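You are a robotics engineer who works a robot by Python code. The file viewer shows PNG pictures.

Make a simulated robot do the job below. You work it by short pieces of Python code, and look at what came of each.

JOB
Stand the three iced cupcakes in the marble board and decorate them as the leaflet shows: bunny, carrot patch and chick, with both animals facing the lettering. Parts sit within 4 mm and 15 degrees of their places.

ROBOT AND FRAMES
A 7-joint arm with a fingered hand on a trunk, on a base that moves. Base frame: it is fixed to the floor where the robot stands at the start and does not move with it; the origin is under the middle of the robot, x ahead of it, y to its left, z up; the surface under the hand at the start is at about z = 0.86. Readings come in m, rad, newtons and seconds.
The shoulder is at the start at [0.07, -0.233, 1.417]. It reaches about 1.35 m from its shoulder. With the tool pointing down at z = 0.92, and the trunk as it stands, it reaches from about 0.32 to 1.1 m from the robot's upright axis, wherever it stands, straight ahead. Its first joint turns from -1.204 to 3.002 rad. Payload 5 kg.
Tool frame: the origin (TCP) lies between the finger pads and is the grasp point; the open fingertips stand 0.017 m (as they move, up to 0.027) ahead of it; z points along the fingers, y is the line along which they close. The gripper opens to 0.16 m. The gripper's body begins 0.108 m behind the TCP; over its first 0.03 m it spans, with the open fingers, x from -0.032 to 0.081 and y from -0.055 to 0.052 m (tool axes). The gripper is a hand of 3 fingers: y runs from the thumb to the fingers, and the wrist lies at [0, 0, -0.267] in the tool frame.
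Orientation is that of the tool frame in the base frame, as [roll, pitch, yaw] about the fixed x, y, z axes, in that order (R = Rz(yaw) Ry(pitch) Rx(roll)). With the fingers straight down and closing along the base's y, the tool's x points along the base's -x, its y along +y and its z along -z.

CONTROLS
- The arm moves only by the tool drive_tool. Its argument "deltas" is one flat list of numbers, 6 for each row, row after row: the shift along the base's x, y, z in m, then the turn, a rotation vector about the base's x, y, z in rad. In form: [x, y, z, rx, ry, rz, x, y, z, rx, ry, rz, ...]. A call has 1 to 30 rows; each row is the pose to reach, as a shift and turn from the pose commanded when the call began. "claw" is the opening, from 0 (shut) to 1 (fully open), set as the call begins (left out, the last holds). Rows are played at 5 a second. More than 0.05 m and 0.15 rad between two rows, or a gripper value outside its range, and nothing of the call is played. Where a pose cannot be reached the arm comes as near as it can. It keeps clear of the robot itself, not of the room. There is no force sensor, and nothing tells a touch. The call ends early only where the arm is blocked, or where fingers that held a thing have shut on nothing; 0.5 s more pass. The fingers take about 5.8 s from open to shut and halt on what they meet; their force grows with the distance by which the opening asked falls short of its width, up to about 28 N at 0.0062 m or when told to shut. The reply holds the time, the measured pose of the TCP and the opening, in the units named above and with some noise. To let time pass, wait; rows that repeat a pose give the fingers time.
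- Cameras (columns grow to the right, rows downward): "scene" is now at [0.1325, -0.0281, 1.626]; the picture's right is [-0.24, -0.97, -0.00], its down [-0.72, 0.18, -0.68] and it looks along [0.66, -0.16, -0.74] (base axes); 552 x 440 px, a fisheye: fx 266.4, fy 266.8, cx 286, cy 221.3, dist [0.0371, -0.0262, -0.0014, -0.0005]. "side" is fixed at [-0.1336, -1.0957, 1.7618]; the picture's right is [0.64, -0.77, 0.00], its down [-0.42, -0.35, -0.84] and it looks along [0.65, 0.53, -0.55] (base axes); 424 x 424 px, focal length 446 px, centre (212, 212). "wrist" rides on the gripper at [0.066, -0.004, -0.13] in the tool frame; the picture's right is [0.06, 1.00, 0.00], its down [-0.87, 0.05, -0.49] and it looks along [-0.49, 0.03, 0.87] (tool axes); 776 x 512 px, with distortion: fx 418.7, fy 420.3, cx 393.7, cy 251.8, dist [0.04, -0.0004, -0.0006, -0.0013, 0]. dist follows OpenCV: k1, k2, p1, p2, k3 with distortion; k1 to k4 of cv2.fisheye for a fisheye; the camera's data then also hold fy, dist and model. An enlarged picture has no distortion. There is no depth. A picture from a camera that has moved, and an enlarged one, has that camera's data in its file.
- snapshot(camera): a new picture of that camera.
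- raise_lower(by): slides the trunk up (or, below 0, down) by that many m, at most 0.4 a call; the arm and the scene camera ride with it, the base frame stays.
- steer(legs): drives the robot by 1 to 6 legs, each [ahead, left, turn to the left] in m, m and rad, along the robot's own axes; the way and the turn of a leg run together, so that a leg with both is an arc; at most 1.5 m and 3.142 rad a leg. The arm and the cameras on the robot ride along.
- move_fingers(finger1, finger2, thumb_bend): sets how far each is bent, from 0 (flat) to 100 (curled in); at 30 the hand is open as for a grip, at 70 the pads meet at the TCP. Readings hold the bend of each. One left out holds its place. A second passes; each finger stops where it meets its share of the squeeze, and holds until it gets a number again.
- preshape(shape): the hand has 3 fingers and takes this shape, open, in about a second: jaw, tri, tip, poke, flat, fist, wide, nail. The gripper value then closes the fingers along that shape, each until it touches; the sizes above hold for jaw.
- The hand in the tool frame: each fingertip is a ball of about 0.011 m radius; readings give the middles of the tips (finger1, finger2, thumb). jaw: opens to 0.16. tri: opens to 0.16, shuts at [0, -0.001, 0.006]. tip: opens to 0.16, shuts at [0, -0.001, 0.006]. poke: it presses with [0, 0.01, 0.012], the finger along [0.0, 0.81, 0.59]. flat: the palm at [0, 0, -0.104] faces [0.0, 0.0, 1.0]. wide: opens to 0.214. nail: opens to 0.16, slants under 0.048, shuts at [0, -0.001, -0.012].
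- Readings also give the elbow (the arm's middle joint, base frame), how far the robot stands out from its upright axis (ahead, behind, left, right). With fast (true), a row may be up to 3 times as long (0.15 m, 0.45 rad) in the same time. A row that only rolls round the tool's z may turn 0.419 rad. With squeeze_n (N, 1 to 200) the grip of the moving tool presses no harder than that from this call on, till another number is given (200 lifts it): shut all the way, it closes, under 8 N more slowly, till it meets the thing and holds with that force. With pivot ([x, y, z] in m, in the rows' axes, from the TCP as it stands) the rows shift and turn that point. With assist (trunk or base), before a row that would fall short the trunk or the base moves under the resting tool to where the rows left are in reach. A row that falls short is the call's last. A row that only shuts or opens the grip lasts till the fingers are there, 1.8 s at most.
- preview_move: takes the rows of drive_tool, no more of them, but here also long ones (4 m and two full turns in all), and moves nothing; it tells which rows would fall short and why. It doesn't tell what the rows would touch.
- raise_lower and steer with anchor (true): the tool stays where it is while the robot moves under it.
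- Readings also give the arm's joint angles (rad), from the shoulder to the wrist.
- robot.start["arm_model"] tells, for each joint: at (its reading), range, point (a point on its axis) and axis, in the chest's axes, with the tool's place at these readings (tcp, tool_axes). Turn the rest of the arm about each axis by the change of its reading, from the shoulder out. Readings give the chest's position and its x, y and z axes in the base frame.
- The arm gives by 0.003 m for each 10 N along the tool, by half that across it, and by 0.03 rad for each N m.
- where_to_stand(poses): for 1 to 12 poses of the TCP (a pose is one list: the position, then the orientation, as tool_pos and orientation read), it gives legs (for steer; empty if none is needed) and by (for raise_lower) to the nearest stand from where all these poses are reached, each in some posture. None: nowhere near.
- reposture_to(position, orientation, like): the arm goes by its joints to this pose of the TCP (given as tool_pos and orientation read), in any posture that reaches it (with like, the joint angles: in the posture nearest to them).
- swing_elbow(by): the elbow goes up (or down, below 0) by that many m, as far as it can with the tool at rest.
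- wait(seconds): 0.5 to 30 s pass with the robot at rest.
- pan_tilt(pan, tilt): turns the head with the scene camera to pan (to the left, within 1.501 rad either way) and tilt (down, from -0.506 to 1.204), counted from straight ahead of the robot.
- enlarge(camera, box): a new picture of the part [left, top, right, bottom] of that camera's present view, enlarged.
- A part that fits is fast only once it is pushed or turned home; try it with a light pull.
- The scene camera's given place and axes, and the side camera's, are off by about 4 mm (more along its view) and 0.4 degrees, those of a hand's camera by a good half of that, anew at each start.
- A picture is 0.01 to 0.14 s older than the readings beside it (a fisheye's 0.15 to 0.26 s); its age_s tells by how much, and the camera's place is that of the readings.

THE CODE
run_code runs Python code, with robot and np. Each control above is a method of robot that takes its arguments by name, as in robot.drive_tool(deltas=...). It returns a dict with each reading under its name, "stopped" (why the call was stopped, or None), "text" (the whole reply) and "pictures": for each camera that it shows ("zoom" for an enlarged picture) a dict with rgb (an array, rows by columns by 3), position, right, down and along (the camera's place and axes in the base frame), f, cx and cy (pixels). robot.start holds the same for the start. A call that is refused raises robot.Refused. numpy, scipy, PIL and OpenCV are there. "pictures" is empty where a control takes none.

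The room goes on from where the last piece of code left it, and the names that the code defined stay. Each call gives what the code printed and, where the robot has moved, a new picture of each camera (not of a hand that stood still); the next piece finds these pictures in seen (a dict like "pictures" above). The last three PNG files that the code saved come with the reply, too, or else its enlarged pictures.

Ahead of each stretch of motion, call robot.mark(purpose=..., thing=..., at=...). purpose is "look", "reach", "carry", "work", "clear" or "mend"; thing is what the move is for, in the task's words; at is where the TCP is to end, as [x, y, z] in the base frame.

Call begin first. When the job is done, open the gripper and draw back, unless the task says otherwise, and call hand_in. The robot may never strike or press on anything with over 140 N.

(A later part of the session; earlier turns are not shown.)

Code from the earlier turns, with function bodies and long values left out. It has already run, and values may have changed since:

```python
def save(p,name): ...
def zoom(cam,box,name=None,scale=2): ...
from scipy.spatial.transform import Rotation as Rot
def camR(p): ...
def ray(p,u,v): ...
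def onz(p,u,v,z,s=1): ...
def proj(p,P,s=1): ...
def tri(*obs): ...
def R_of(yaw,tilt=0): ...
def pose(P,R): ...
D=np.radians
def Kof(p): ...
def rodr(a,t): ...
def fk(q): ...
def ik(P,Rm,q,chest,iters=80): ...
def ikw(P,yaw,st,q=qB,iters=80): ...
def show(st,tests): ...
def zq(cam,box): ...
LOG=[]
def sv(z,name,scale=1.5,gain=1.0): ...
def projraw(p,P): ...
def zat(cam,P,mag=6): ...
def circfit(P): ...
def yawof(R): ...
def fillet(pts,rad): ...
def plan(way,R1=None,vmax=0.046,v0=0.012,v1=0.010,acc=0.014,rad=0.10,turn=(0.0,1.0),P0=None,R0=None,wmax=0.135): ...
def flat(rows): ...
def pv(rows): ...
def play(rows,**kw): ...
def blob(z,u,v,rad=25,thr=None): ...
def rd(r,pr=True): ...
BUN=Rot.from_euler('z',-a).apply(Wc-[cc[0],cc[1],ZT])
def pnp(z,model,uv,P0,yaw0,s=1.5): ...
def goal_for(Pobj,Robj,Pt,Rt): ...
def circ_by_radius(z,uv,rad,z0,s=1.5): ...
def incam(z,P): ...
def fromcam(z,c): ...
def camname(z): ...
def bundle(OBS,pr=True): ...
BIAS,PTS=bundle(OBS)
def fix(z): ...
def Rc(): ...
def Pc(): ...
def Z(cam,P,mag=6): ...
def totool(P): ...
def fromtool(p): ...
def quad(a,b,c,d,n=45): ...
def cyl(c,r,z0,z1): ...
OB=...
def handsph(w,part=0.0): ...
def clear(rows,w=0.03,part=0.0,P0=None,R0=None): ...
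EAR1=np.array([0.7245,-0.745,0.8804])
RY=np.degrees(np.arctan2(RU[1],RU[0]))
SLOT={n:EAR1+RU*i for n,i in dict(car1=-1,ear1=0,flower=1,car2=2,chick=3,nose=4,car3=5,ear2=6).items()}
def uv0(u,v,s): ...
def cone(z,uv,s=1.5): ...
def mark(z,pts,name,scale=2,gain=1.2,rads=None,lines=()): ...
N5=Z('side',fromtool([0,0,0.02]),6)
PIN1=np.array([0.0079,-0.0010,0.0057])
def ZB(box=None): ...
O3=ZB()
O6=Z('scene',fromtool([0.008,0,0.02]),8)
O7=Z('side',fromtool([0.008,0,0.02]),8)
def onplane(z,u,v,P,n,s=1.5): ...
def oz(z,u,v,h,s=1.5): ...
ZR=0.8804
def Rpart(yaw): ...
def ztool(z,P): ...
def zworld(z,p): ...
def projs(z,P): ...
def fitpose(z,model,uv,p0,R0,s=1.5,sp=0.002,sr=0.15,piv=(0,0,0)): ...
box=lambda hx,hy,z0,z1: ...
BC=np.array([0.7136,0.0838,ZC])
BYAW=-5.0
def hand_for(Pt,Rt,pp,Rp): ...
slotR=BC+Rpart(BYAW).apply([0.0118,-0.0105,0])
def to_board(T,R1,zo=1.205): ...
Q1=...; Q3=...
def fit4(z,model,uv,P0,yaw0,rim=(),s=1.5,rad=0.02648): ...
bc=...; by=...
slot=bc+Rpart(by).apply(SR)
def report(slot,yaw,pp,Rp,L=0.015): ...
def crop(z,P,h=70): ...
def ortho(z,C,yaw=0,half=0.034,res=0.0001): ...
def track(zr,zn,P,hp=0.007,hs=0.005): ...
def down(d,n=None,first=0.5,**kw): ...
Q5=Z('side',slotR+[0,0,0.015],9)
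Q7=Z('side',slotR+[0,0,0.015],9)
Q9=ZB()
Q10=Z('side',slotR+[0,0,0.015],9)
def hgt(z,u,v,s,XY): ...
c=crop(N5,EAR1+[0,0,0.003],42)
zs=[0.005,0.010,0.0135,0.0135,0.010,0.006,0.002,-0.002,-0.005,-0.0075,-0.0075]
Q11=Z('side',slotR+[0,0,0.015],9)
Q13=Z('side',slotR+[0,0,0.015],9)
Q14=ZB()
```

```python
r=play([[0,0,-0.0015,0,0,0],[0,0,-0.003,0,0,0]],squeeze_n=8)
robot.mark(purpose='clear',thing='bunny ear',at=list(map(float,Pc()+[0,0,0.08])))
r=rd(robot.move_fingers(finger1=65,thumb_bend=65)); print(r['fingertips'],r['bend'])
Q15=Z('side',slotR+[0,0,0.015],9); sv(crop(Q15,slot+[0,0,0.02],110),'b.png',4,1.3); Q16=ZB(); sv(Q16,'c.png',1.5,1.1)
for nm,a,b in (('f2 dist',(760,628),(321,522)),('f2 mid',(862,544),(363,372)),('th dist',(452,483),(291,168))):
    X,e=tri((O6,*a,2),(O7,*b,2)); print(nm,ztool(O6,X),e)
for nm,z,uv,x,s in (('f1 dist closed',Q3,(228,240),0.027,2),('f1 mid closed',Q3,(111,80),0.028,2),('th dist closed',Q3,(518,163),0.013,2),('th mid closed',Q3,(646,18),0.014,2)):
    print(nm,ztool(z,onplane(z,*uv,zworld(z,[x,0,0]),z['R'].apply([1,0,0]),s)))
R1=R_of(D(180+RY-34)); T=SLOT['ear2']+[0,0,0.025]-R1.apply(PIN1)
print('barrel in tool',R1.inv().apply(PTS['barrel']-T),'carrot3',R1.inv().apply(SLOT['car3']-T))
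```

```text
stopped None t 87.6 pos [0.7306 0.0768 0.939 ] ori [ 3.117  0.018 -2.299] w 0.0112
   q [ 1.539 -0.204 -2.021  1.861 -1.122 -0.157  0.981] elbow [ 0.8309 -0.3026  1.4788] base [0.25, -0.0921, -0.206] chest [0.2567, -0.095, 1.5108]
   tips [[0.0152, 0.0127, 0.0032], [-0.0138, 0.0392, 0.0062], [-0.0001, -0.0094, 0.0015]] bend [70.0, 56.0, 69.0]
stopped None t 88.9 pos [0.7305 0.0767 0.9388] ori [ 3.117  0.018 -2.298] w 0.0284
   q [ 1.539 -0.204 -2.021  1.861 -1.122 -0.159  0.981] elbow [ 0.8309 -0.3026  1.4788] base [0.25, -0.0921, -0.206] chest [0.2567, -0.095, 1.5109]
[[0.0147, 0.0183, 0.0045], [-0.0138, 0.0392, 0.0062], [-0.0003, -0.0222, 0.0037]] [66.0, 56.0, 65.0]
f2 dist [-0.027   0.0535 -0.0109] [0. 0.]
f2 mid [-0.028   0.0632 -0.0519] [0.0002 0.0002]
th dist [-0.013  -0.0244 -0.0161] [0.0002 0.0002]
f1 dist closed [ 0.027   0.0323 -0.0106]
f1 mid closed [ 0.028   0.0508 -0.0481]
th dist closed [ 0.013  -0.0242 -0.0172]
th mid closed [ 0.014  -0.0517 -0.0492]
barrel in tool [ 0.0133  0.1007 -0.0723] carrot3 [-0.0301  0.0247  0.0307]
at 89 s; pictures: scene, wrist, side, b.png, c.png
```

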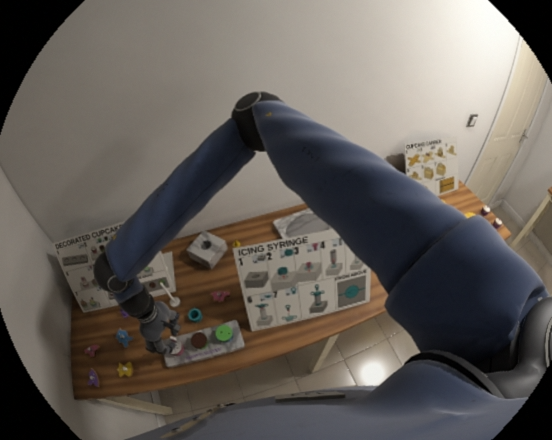

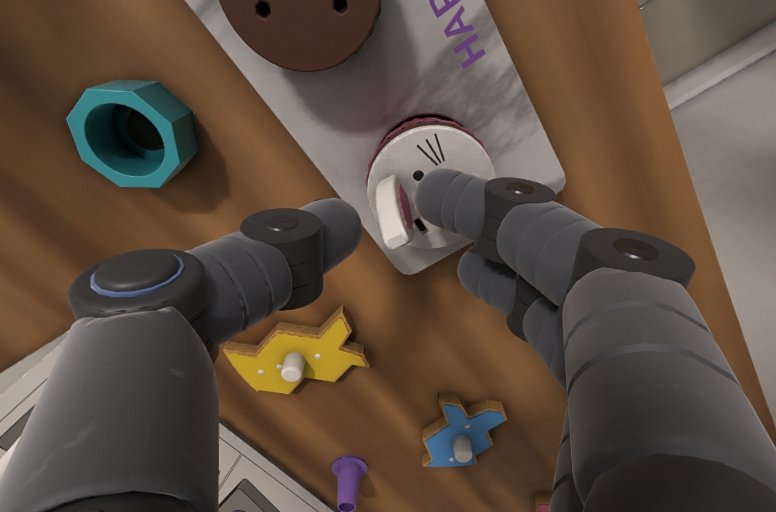

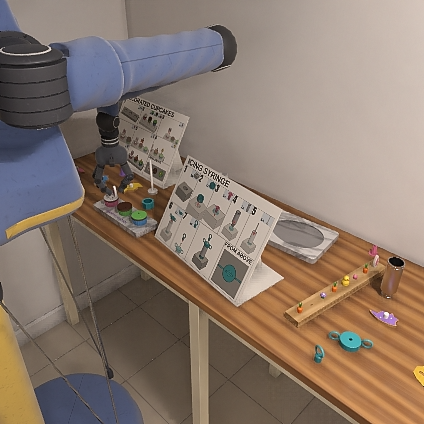

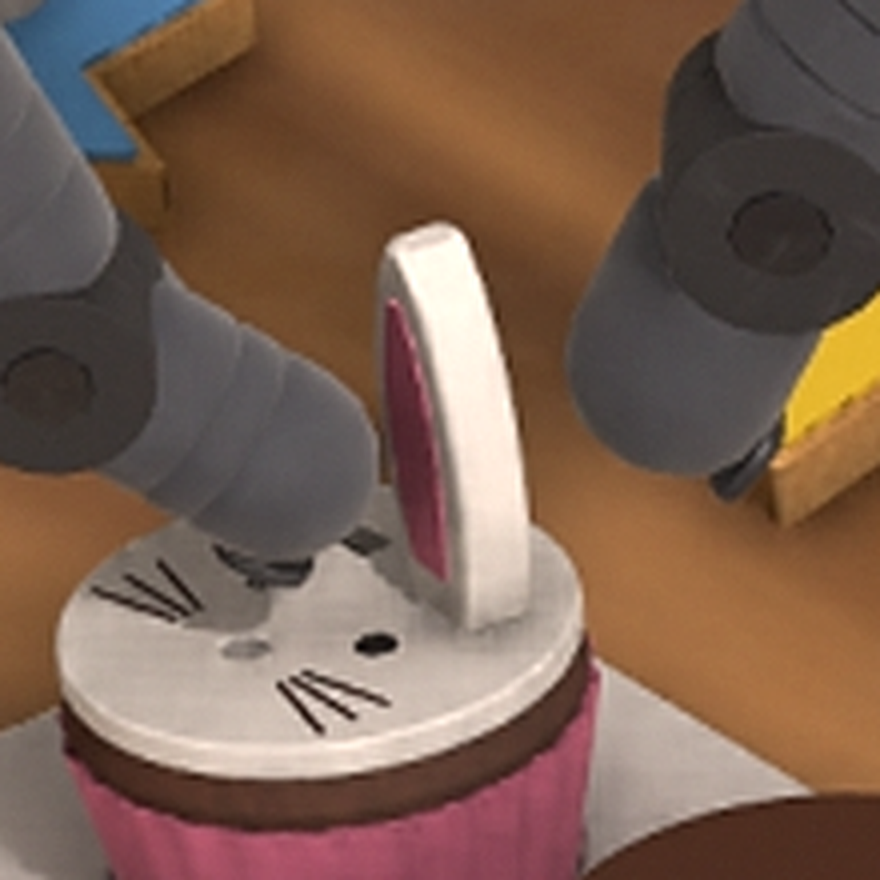

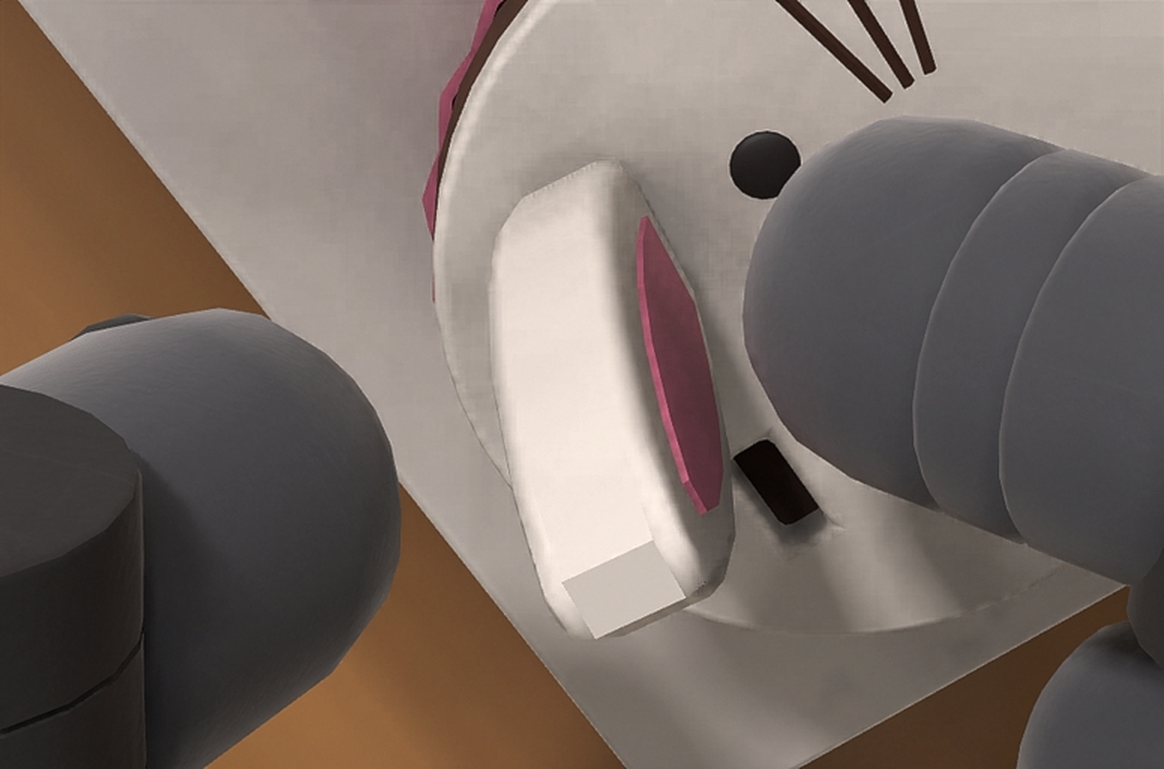

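```python
def earyaw(z,uv,h,s=1.5):
    t=np.array([oz(z,u,v,h,s) for u,v in uv]); d=t[0]+t[3]-t[1]-t[2]; return np.degrees(np.arctan2(d[1],d[0])),t.mean(0)
print('in rack',earyaw(O3,[(541,547),(632,507),(667,562),(576,601)],ZR+0.0445)[0]-RY-90,'held',earyaw(Q1,[(578,559),(658,508),(699,559),(619,611)],0.9815),'now',earyaw(Q16,[(562,581),(654,540),(686,597),(595,639)],0.9545))
def digit(x,y,z,thumb):
    a=abs(y); s=-1 if thumb else 1
    if thumb: J=[(a,z),(0.0242+(a-0.0094)*0.85,-0.0168),(0.0517+(a-0.0094)*0.5,-0.050),(0.035,-0.105)]; rr=[0.011,0.0118,0.013]; jr=[(0.013,0.0122),(0.015,0.0135)]
    else: J=[(a,z),(0.0323+(a-0.013)*0.85,-0.0107),(0.0508+(a-0.013)*0.5,-0.049),(0.035,-0.105)]; rr=[0.0104,0.011,0.0125]; jr=[(0.0122,0.0108),(0.0135,0.012)]
    return x,[np.array([x,s*p,q]) for p,q in J],rr,jr
def hand_sdf(Q,tips):
    out=[]
    for i,t in enumerate(tips):
        x,J,rr,jr=digit(*t,i==2); d=np.full(len(Q),9.)
        for a,b,r_ in zip(J[:-1],J[1:],rr):
            u=np.clip((Q-a)@(b-a)/((b-a)@(b-a)),0,1); d=np.minimum(d,np.linalg.norm(Q-a-u[:,None]*(b-a),axis=1)-r_)
        for c,(hw,r_) in zip(J[1:3],jr):
            q=np.c_[np.abs(Q[:,0]-x)-hw,np.linalg.norm((Q-c)[:,1:],axis=1)-r_]; d=np.minimum(d,np.linalg.norm(np.maximum(q,0),axis=1)+np.minimum(q.max(1),0))
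        out.append(d.min())
    return np.array(out)
def lathe(pr,n=24):
    pr=np.array(pr)*1e-3; t=np.linspace(0,len(pr)-1,5*len(pr)); r_=np.interp(t,range(len(pr)),pr[:,0]);z=np.interp(t,range(len(pr)),pr[:,1])
    return np.array([[a*np.cos(p),a*np.sin(p),b] for a,b in zip(r_,z) for p in np.linspace(0,2*np.pi,n,endpoint=False)])
SH={'car':lathe([(5,0),(7.5,15),(6.5,19),(3,21),(6.3,34),(0,34)]),'nose':lathe([(5,0),(6.6,4),(6.6,9),(5,12.5),(2.5,14),(0,14)]),'flower':lathe([(4.5,0),(4,7),(8.3,11),(6,14.5),(0,17)]),
    'chick':lathe([(7,0),(12,6),(12.3,12),(8,19),(8.5,26),(5,32),(0,33.5)]),
    'ear':np.array([[x,s*w,z] for z,w in zip(np.linspace(0,44.5,24),np.interp(np.linspace(0,44.5,24),[0,9,20,32,40,44.5],[5.5,8,9.5,8,5,2])) for x in (-4.6,0,4.2) for s in np.linspace(-1,1,9)])*1e-3}
def cloud(n,P,yaw=0): return Rpart(yaw).apply(SH[n.rstrip('0123456789')])+P
def near(T,R,tips,things,lift=(0,0.01,0.02,0.03,0.045)):
    return {n:round(1000*float(min(hand_sdf(R.inv().apply(C-T-[0,0,h]),tips).min() for h in lift)),1) for n,C in things.items()}
INRACK=['car1','flower','car2','chick','nose','car3','ear2']
def rackthings(skip): 
    d={n:cloud(n,SLOT[n],RY+90) for n in INRACK if n!=skip and np.linalg.norm(SLOT[n]-SLOT[skip])<0.1}; d['barrel']=OB['barrel']; return d
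PIN2=np.array([-0.0070,-0.0010,0.0057])
tipsB=[(0.015,0.046,0.006),(-0.015,0.021,0.006),(0,-0.023,0.005)]
R1=R_of(D(RY+34)); T=SLOT['ear2']+[0,0,0.025]-R1.apply(PIN2); print(near(T,R1,tipsB,rackthings('ear2')))
def to_rack(T,R1,zo=1.185,up=0.07):
    P=Pc(); return plan([P+[0,0,up+0.03],[0.76,max(-0.08,P[1]-0.07),zo],[0.80+0.4*max(0,T[0]-0.8),-0.42,zo],[max(0.77,T[0]-0.05),T[1]+0.02,zo-0.02-0.3*max(0,T[0]-0.85)],T+[0,0,0.07],T],R1,rad=0.07,turn=(0.07,0.85),v0=0.008)
rows=to_rack(T+[0,0,0.05],R1); pv(rows); clear(rows,0.06)
```

```text
in rack -2.2794983345022217 held (np.float64(-2.2916414797174416), array([0.7227, 0.0717, 0.9815])) now (np.float64(-11.189421693233522), array([0.7244, 0.072 , 0.9545]))
{'nose': 39.8, 'car3': 10.2, 'barrel': 44.8}
30 rows: every row is in reach
clearance {'syr': 0.039, 'cupl': 0.169, 'plunger': 0.097, 'barrel': 0.046}
at 89 s; pictures: scene, wrist, side
```

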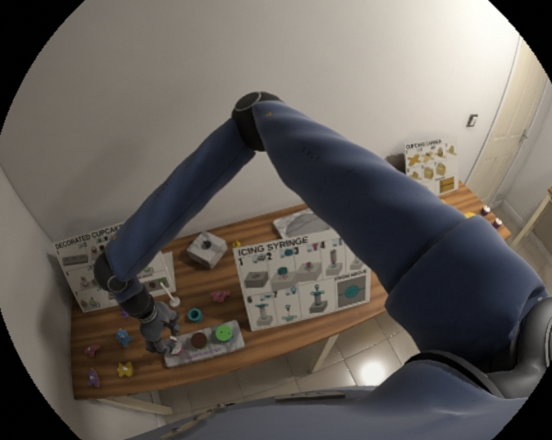

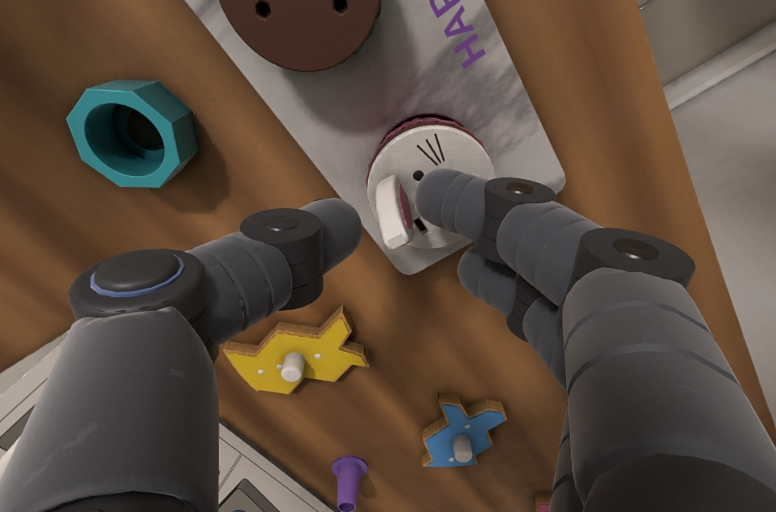

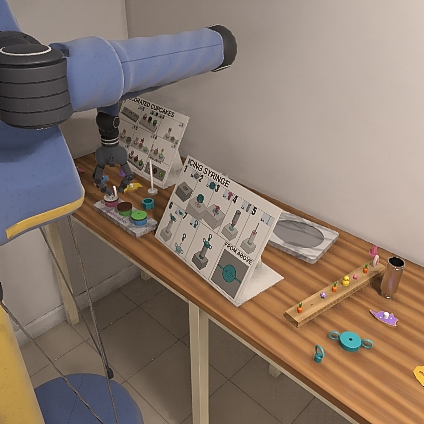

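```python
robot.mark(purpose='reach',thing='second bunny ear',at=list(map(float,T)))
r=rd(robot.move_fingers(finger1=53,finger2=65)); print(r['fingertips'],r['bend'])
r=play(rows)
S1=ZB([280,110,520,268]); 
mark(S1,[SLOT['ear2'],SLOT['ear2']+[0,0,0.0445]],'a.png',1.5,1.1)
```

```text
stopped None t 90.2 pos [0.7305 0.0768 0.9388] ori [ 3.117  0.018 -2.298] w 0.0432
   q [ 1.539 -0.204 -2.021  1.861 -1.122 -0.159  0.981] elbow [ 0.8309 -0.3026  1.4788] base [0.25, -0.0921, -0.206] chest [0.2567, -0.095, 1.5109]
[[0.0152, 0.0352, 0.0069], [-0.0152, 0.0248, 0.0066], [-0.0003, -0.0222, 0.0037]] [58.0, 63.0, 65.0]
stopped None t 97.4 pos [ 0.9863 -0.8145  0.9613] ori [-3.139  0.003 -2.798] w 0.0527
   q [ 1.641  0.801 -2.166  1.211 -1.065  0.22  -0.099] elbow [ 0.5939 -0.7964  1.5186] base [0.25, -0.0921, -0.206] chest [0.2549, -0.1022, 1.5103]
   tips [[0.015, 0.0449, 0.0066], [-0.0153, 0.0216, 0.0058], [-0.0003, -0.0222, 0.0037]] bend [53.0, 65.0, 65.0]
at 97 s; pictures: scene, wrist, side, a.png
```

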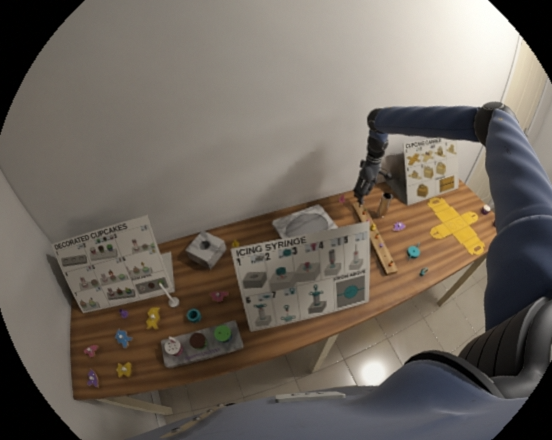

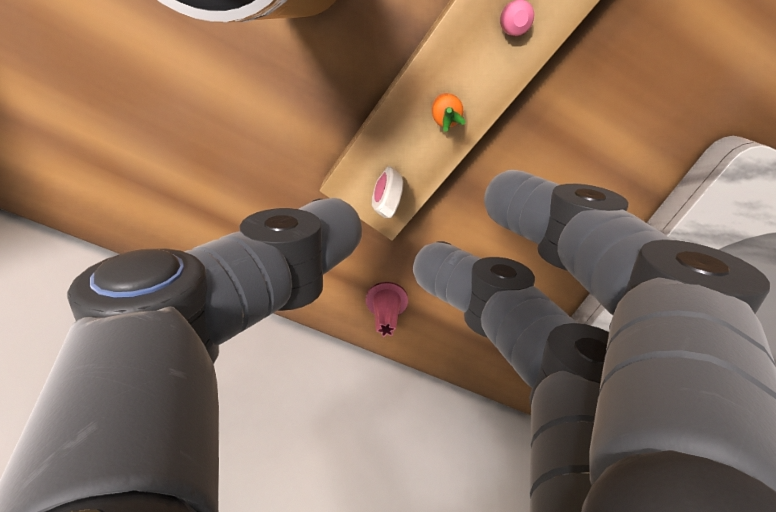

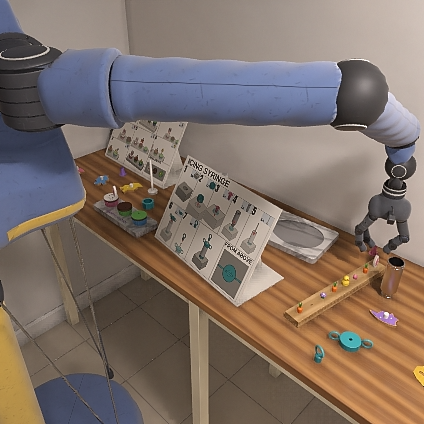

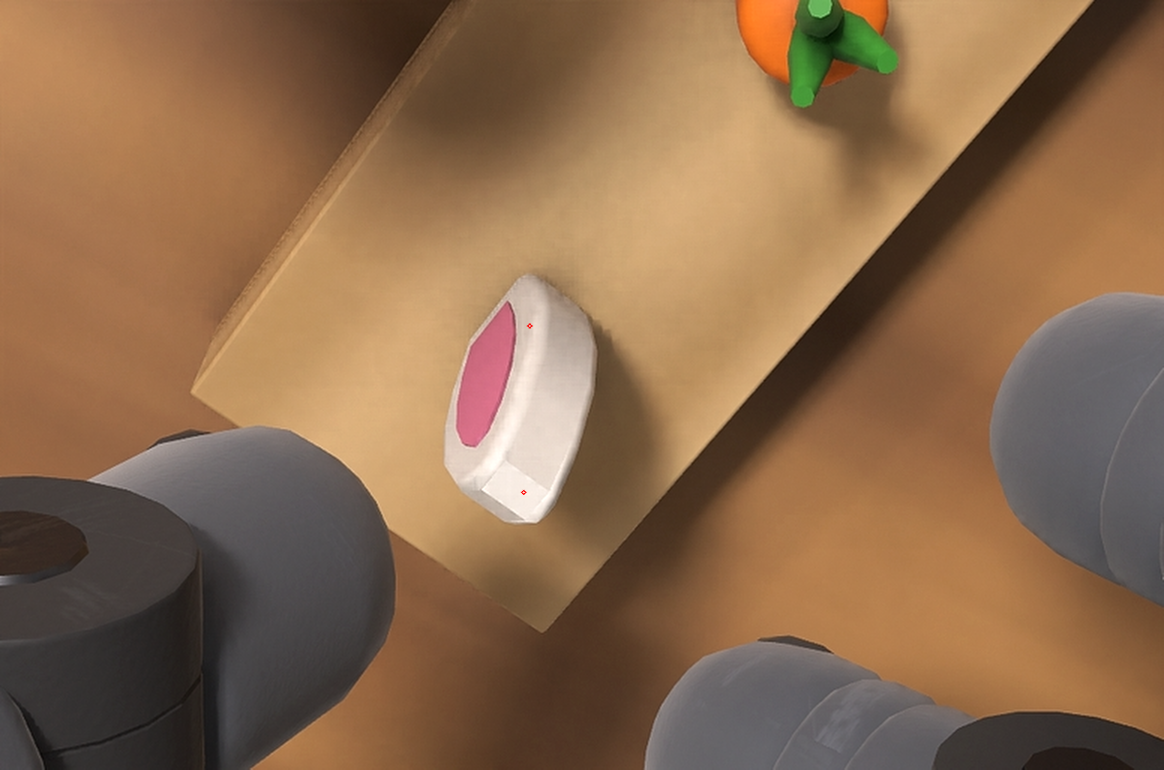

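```python
S2=Z('wrist',SLOT['nose']+[0,0,0.01],6); S3=Z('wrist',SLOT['car3']+[0,0,0.02],6)
y_,t_=earyaw(S1,[(548,490),(506,462),(481,490),(524,521)],ZR+0.0445); print(y_-RY-90,t_)
a,b=oz(S1,191,393,ZR),oz(S1,542,633,ZR); print('rack width',np.linalg.norm(a-b))
E_=t_-[0,0,0.0445]
T=E_+[0,0,0.026]-R1.apply(PIN2)
r=play(plan([T+[0,0,0.03],T],R1,vmax=0.018,v0=0.008,v1=0.006,acc=0.005,turn=(0,0.4),rad=0.012))
BOX2=[295,190,475,309]
S4=ZB(BOX2); mark(S4,[fromtool(PIN2+[0,0,-0.0185]),fromtool(PIN2+[0,0,0.026])],'a.png',1.5,1.1)
S4w=ZB([280,130,520,288]); sv(S4w,'b.png')
```

```text
0.3872674176954547 [ 0.9914 -0.8137  0.9249]
rack width 0.0496013024982076
stopped None t 98.9 pos [ 0.9846 -0.8148  0.9113] ori [ 3.14   0.001 -2.8  ] w 0.0527
   q [ 1.562  0.777 -2.155  1.155 -1.014  0.215 -0.112] elbow [ 0.6035 -0.7856  1.4876] base [0.25, -0.0921, -0.206] chest [0.2551, -0.1022, 1.5103]
   tips [[0.015, 0.0449, 0.0066], [-0.0153, 0.0216, 0.0058], [-0.0003, -0.0222, 0.0037]] bend [53.0, 65.0, 65.0]
at 99 s; pictures: scene, wrist, side, a.png, b.png
```

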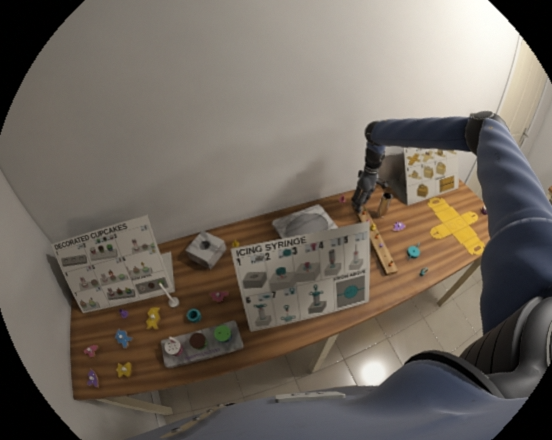

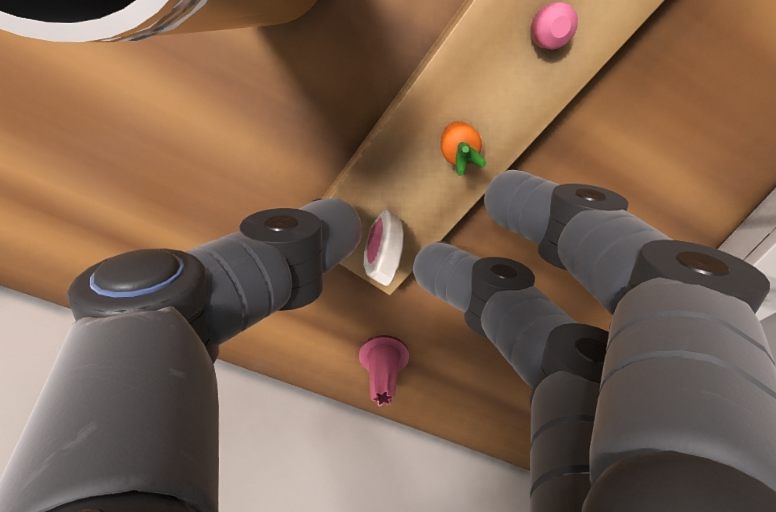

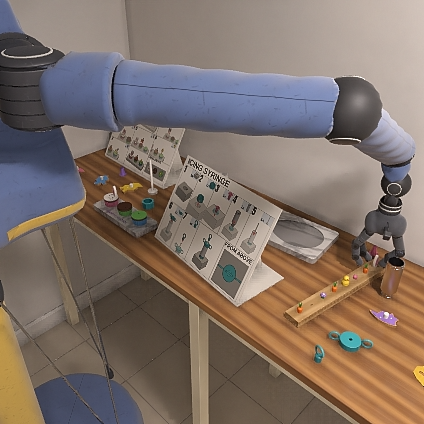

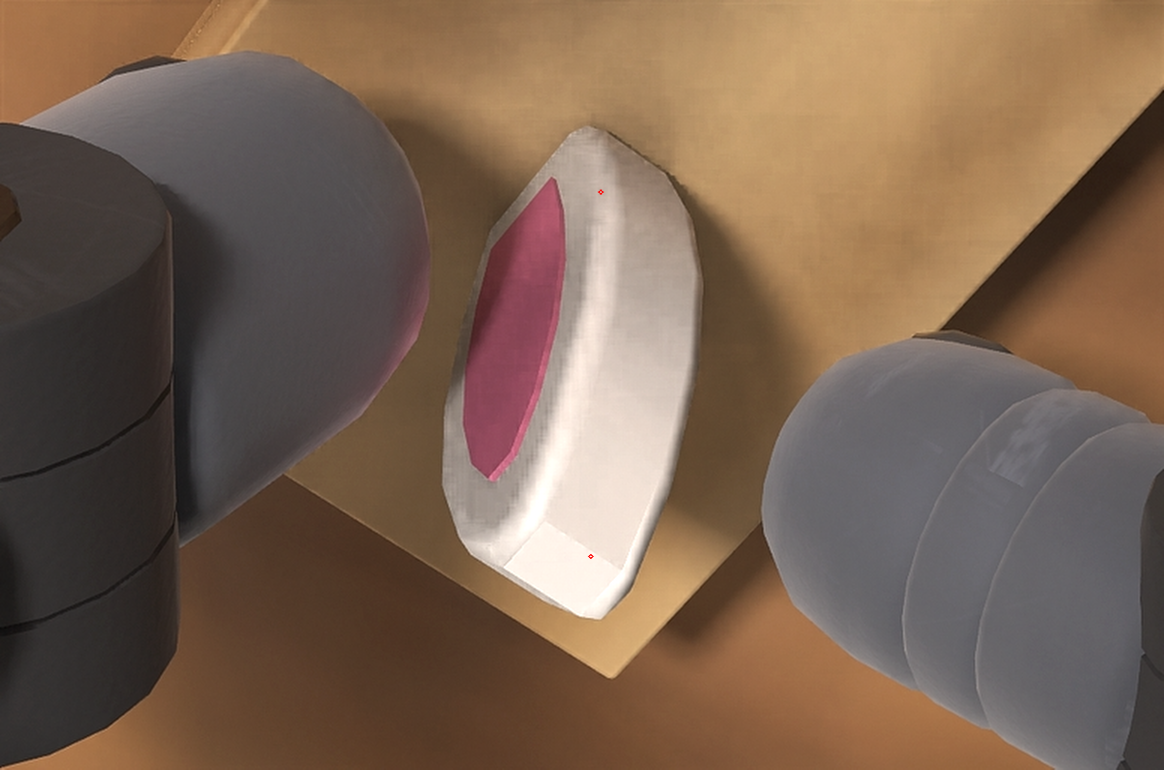

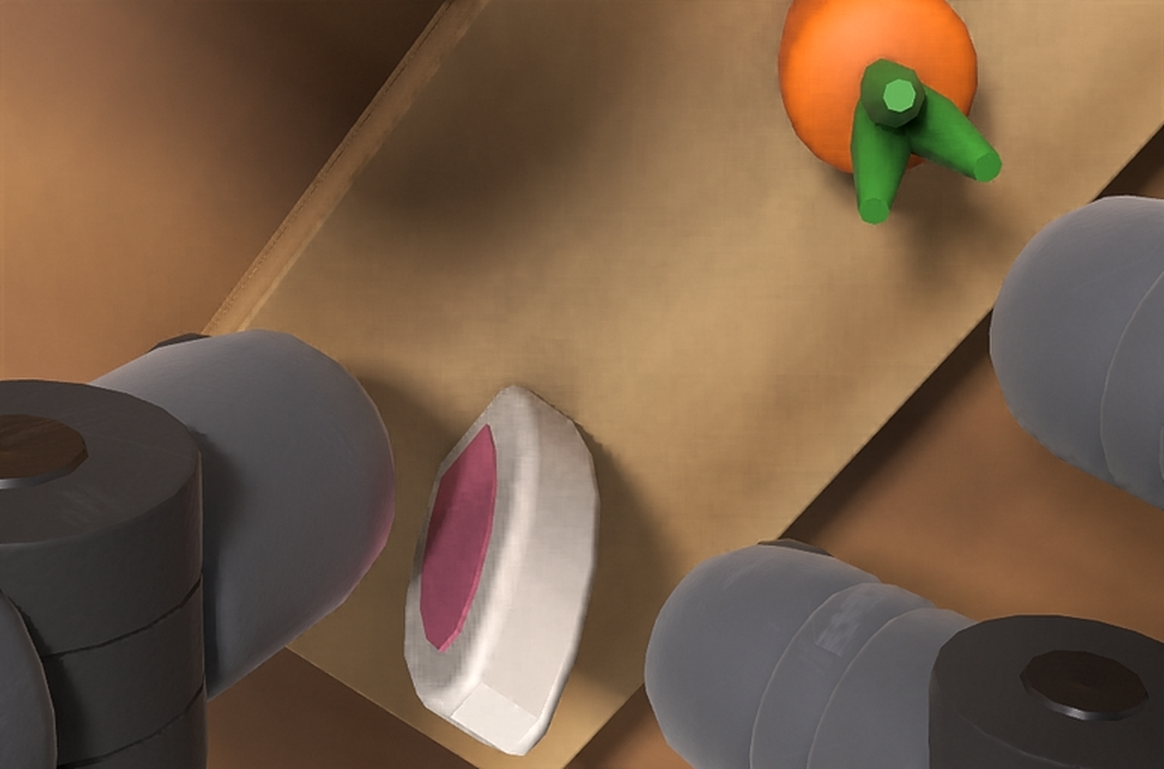

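```python
S5=Z('wrist',SLOT['nose']+[0,0,0.01],6); S6=Z('wrist',SLOT['car3']+[0,0,0.02],6)
r=rd(robot.move_fingers(finger2=73,thumb_bend=73)); print(r['fingertips'],r['bend'])
S7=ZB(BOX2); sv(S7,'a.png',1.5,1.1)
```

```text
stopped None t 100.2 pos [ 0.9844 -0.8153  0.9107] ori [ 3.14   0.001 -2.8  ] w 0.0403
   q [ 1.562  0.778 -2.157  1.155 -1.014  0.215 -0.112] elbow [ 0.6035 -0.7856  1.4876] base [0.25, -0.0921, -0.206] chest [0.255, -0.1023, 1.5103]
[[0.015, 0.0449, 0.0066], [-0.0148, 0.0133, 0.0052], [0.0002, -0.0085, 0.0036]] [53.0, 69.0, 71.0]
at 100 s; pictures: scene, wrist, side, a.png
```

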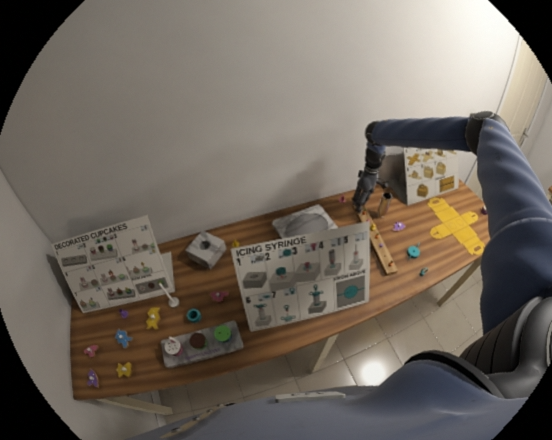

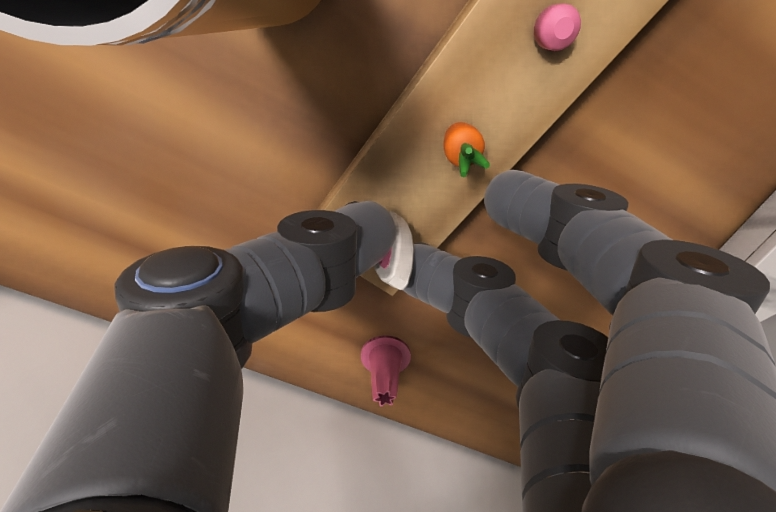

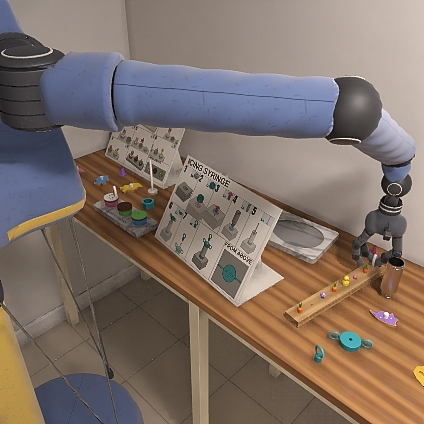

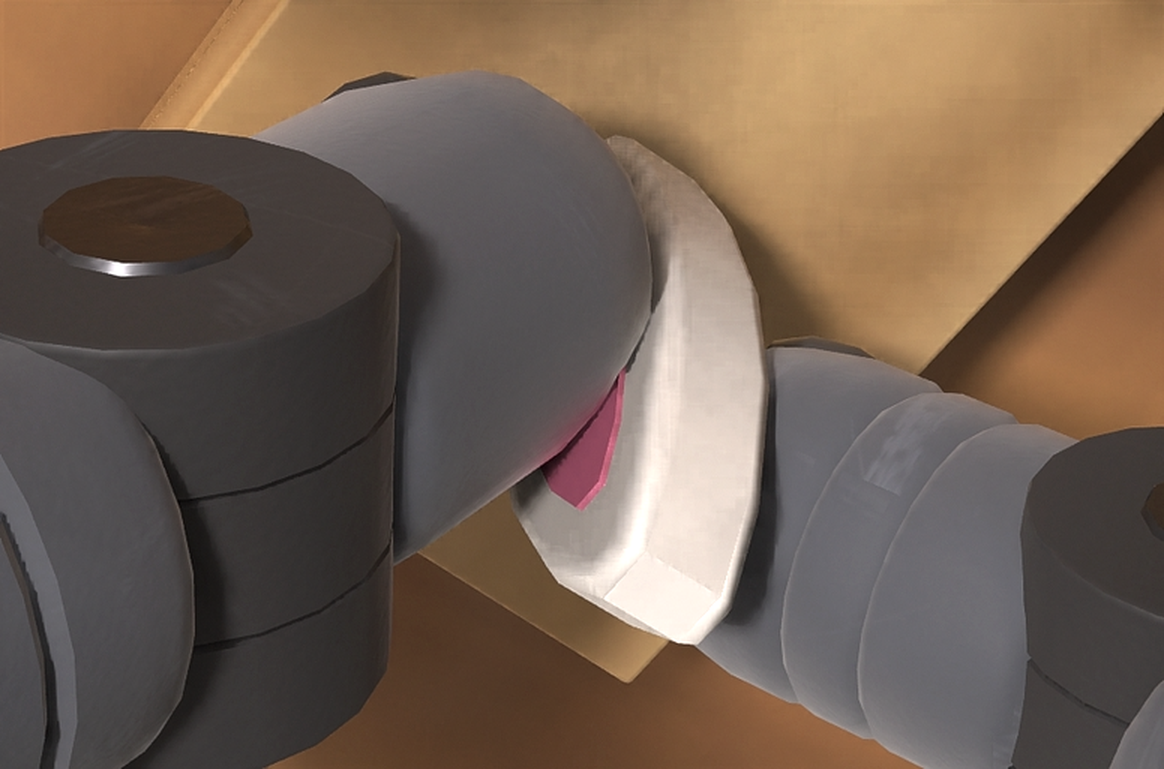

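```python
uvA=[(621,570),(545,524),(504,568),(581,614)]
y_,t_=earyaw(S4,uvA,ZR+0.0445); Pe0=t_-[0,0,0.0445]; Re0=Rpart(RY+90); ex=Re0.apply([1,0,0]); print(y_-RY-90,t_)
a,b,c=oz(S4w,1164,130,ZR),oz(S4w,565,769,ZR),oz(S4w,360,165,ZR); u_=(a-b)/np.linalg.norm(a-b); print('width',np.cross(u_,c-b)[2],np.cross(u_,Pe0-b)[2])
W_=[oz(S4,u,v,ZR+0.0445) for u,v in uvA]+[onplane(S4,492,481,Pe0-0.0046*ex,ex),onplane(S4,586,126,Pe0-0.004*ex,ex),onplane(S4,671,179,Pe0+0.003*ex,ex),onplane(S4,691,216,Pe0+0.004*ex,ex),onplane(S4,469,552,Pe0-0.004*ex,ex)]
EARM2=Re0.inv().apply(np.array(W_)-Pe0); print(EARM2*1000)
p0=ztool(S4,Pe0); R0=S4['R'].inv()*Re0
pe2,Re2,e=fitpose(S7,EARM2,[(720,600),(647,552),(604,597),(678,642),(580,509),(612,136),(695,180),(723,217),(561,583)],p0+[0,0.001,0],R0,sp=0.0005)
print(p0,pe2,(R0.inv()*Re2).as_euler('xyz',degrees=True),e)
print('rack corner shift',oz(S7,630,684,ZR)-oz(S4,611,680,ZR),'nozzle',onz(fix(LOG[-1]['cam']),385,398.5,0.891)-onz(fix(LOG[-2]['cam']),383,398,0.891))
```

```text
1.7062484894063772 [ 0.9898 -0.8159  0.9249]
width 0.04969210087547042 0.025360400033561763
[[ 2.3954  1.7806 44.5   ]
 [-2.3591  1.6369 44.5   ]
 [-2.4382 -1.7798 44.5   ]
 [ 2.4019 -1.6377 44.5   ]
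 [-4.6    -0.1917 40.1391]
 [-4.      6.303   5.1118]
 [ 3.      6.0197  3.2751]
 [ 4.      6.6579  8.5339]
 [-4.     -2.7978 43.2066]]
[-0.0068 -0.0025  0.03  ] [-0.0066 -0.0013  0.0294] [-1.477   5.1288 -0.5476] 1.4561998769570725
rack corner shift [0.0008 0.0026 0.    ] nozzle [0.0009 0.0024 0.    ]
at 100 s; pictures: none, as the robot has not moved
```

```python
def rel(rows,P0,R0):
    rows=np.array(rows); out=rows.copy(); out[:,:3]+=P0-Pc(); out[:,3:]=(Rot.from_rotvec(rows[:,3:])*R0*Rc().inv()).as_rotvec(); return out
def pull_and_carry(pp,Rp,T,R1,zo=1.205,turn=(0.1,0.93),way=None):
    Rw=Rc()*Rp; a=Rw.apply([0,0,1]); dR=Rot.from_rotvec(np.cross(a,[0,0,1])); piv=fromtool(pp)-0.007*a
    P=piv+dR.apply(Pc()-piv); R=dR*Rc()
    pre=rel([[0,0,z,0,0,0] for z in (0.002,0.008,0.018)],P,R); P=P+[0,0,0.018]
    way=way or [[P[0],P[1],1.06],[max(0.77,P[0]-0.06),P[1]+0.02,zo-0.005-0.3*max(0,P[0]-0.85)],[0.80+0.3*max(0,P[0]-0.8),-0.42,zo],[0.77,max(-0.08,T[1]-0.06),zo],T+[0,0,0.10],T]
    rows=plan(way,R1,rad=0.08,turn=turn,v0=0.014,v1=0.008,P0=P,R0=R,vmax=0.049,acc=0.018)
    return np.vstack([pre,rel(rows,P,R)])
slotL=BC+Rpart(BYAW).apply([0.0118,0.0105,0])
T,R1=hand_for(slotL+[0,0.003,0.032],Rpart(BYAW),pe2,Re2); print(T,yawof(R1))
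tipsB2=[(0.015,0.045,0.006),(-0.015,0.0133,0.005),(0,-0.0085,0.0036)]
print(near(T-[0,0.003,0.032],R1,tipsB2,{'ear1':cloud('ear',slotR,-10)}),near(T-[0,0.003,0.032],R1,tipsB,{'ear1':cloud('ear',slotR,-10)}))
rows=pull_and_carry(pe2,Re2,T+[0,0.003,0.02],R1)
t=pv(rows); c=clear(rows,0.06,0.048)
```

```text
[0.7214 0.1021 0.9698] -60.48634069583745
{'ear1': 3.8} {'ear1': 9.4}
32 rows: every row is in reach
clearance {'syr': 0.028, 'cupl': 0.202, 'plunger': 0.113, 'barrel': 0.043}
at 100 s; pictures: scene, wrist, side
```

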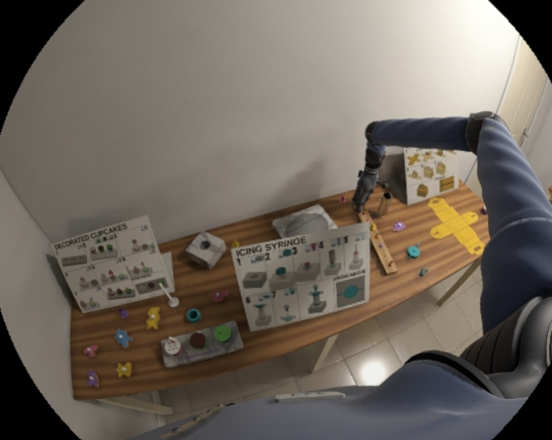

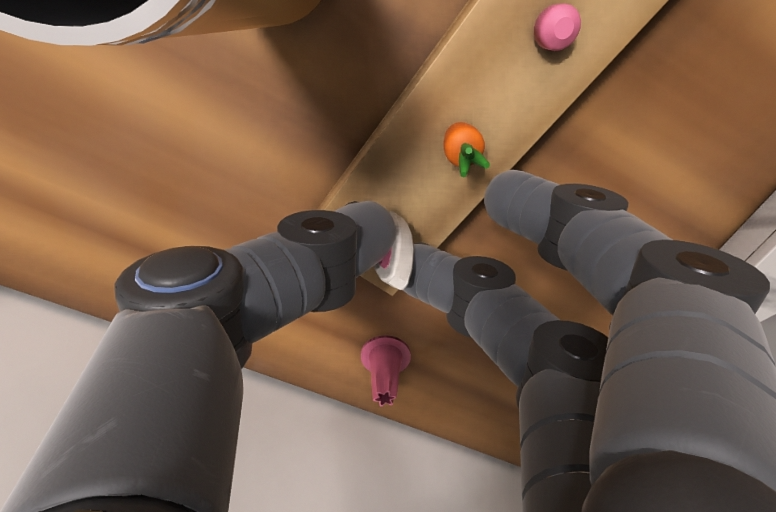

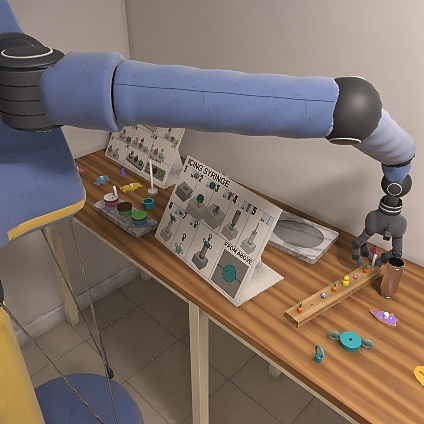

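```python
def play2(rows,n0,**kw):
    rows=np.array(rows)
    if len(rows)<=30: return play(rows,**kw)
    n=max(n0,len(rows)-30); play(rows[:n],**kw); last=rows[n-1]; rows=rows[n:].copy()
    global MID; MID=(ZB(BOX2),ZB([280,130,520,288]))
    rows[:,:3]-=last[:3]; rows[:,3:]=(Rot.from_rotvec(rows[:,3:])*Rot.from_rotvec(last[3:]).inv()).as_rotvec()
    return play(rows)
rows=pull_and_carry(pe2,Re2,T,R1)
t=pv(rows); c=clear(rows,0.06,0.048)
if 'fall short: row' not in t and c>0.015:
    robot.mark(purpose='carry',thing='second bunny ear',at=list(map(float,T-[0,0.003,0.032])))
    r=play2(rows,5)
    U1=ZB(BOX2); sv(U1,'a.png',1.5,1.1)
    U2=ZB([270,130,510,288]); sv(U2,'b.png',1.5,1.1)
    U3=Z('side',slotL+[0,0,0.02],9); sv(U3,'c.png',2.5,1.4)
    U4=Z('scene',slotL+[0,0,0.02],9)
```

```text
32 rows: every row is in reach
clearance {'syr': 0.028, 'cupl': 0.192, 'plunger': 0.112, 'barrel': 0.043}
stopped None t 102.4 pos [ 0.9844 -0.8159  0.9936] ori [ 3.054  0.023 -2.799] w 0.0386
   q [ 1.663  0.813 -2.149  1.169 -1.108  0.335 -0.157] elbow [ 0.5876 -0.7975  1.5286] base [0.25, -0.0921, -0.206] chest [0.2544, -0.1014, 1.5107]
   tips [[0.015, 0.0449, 0.0066], [-0.0152, 0.0136, 0.0045], [-0.0008, -0.0069, 0.0034]] bend [53.0, 69.0, 72.0]
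stopped None t 109.1 pos [0.7219 0.1005 0.9718] ori [3.051 0.023 2.082] w 0.0381
   q [ 1.531 -0.248 -1.946  1.904 -1.246 -0.251  2.981] elbow [ 0.8282 -0.2814  1.4737] base [0.25, -0.0921, -0.206] chest [0.2549, -0.0951, 1.5109]
   tips [[0.015, 0.0449, 0.0066], [-0.0152, 0.0136, 0.0045], [-0.0008, -0.0069, 0.0034]] bend [53.0, 69.0, 72.0]
at 109 s; pictures: scene, wrist, side, a.png, b.png, c.png
```

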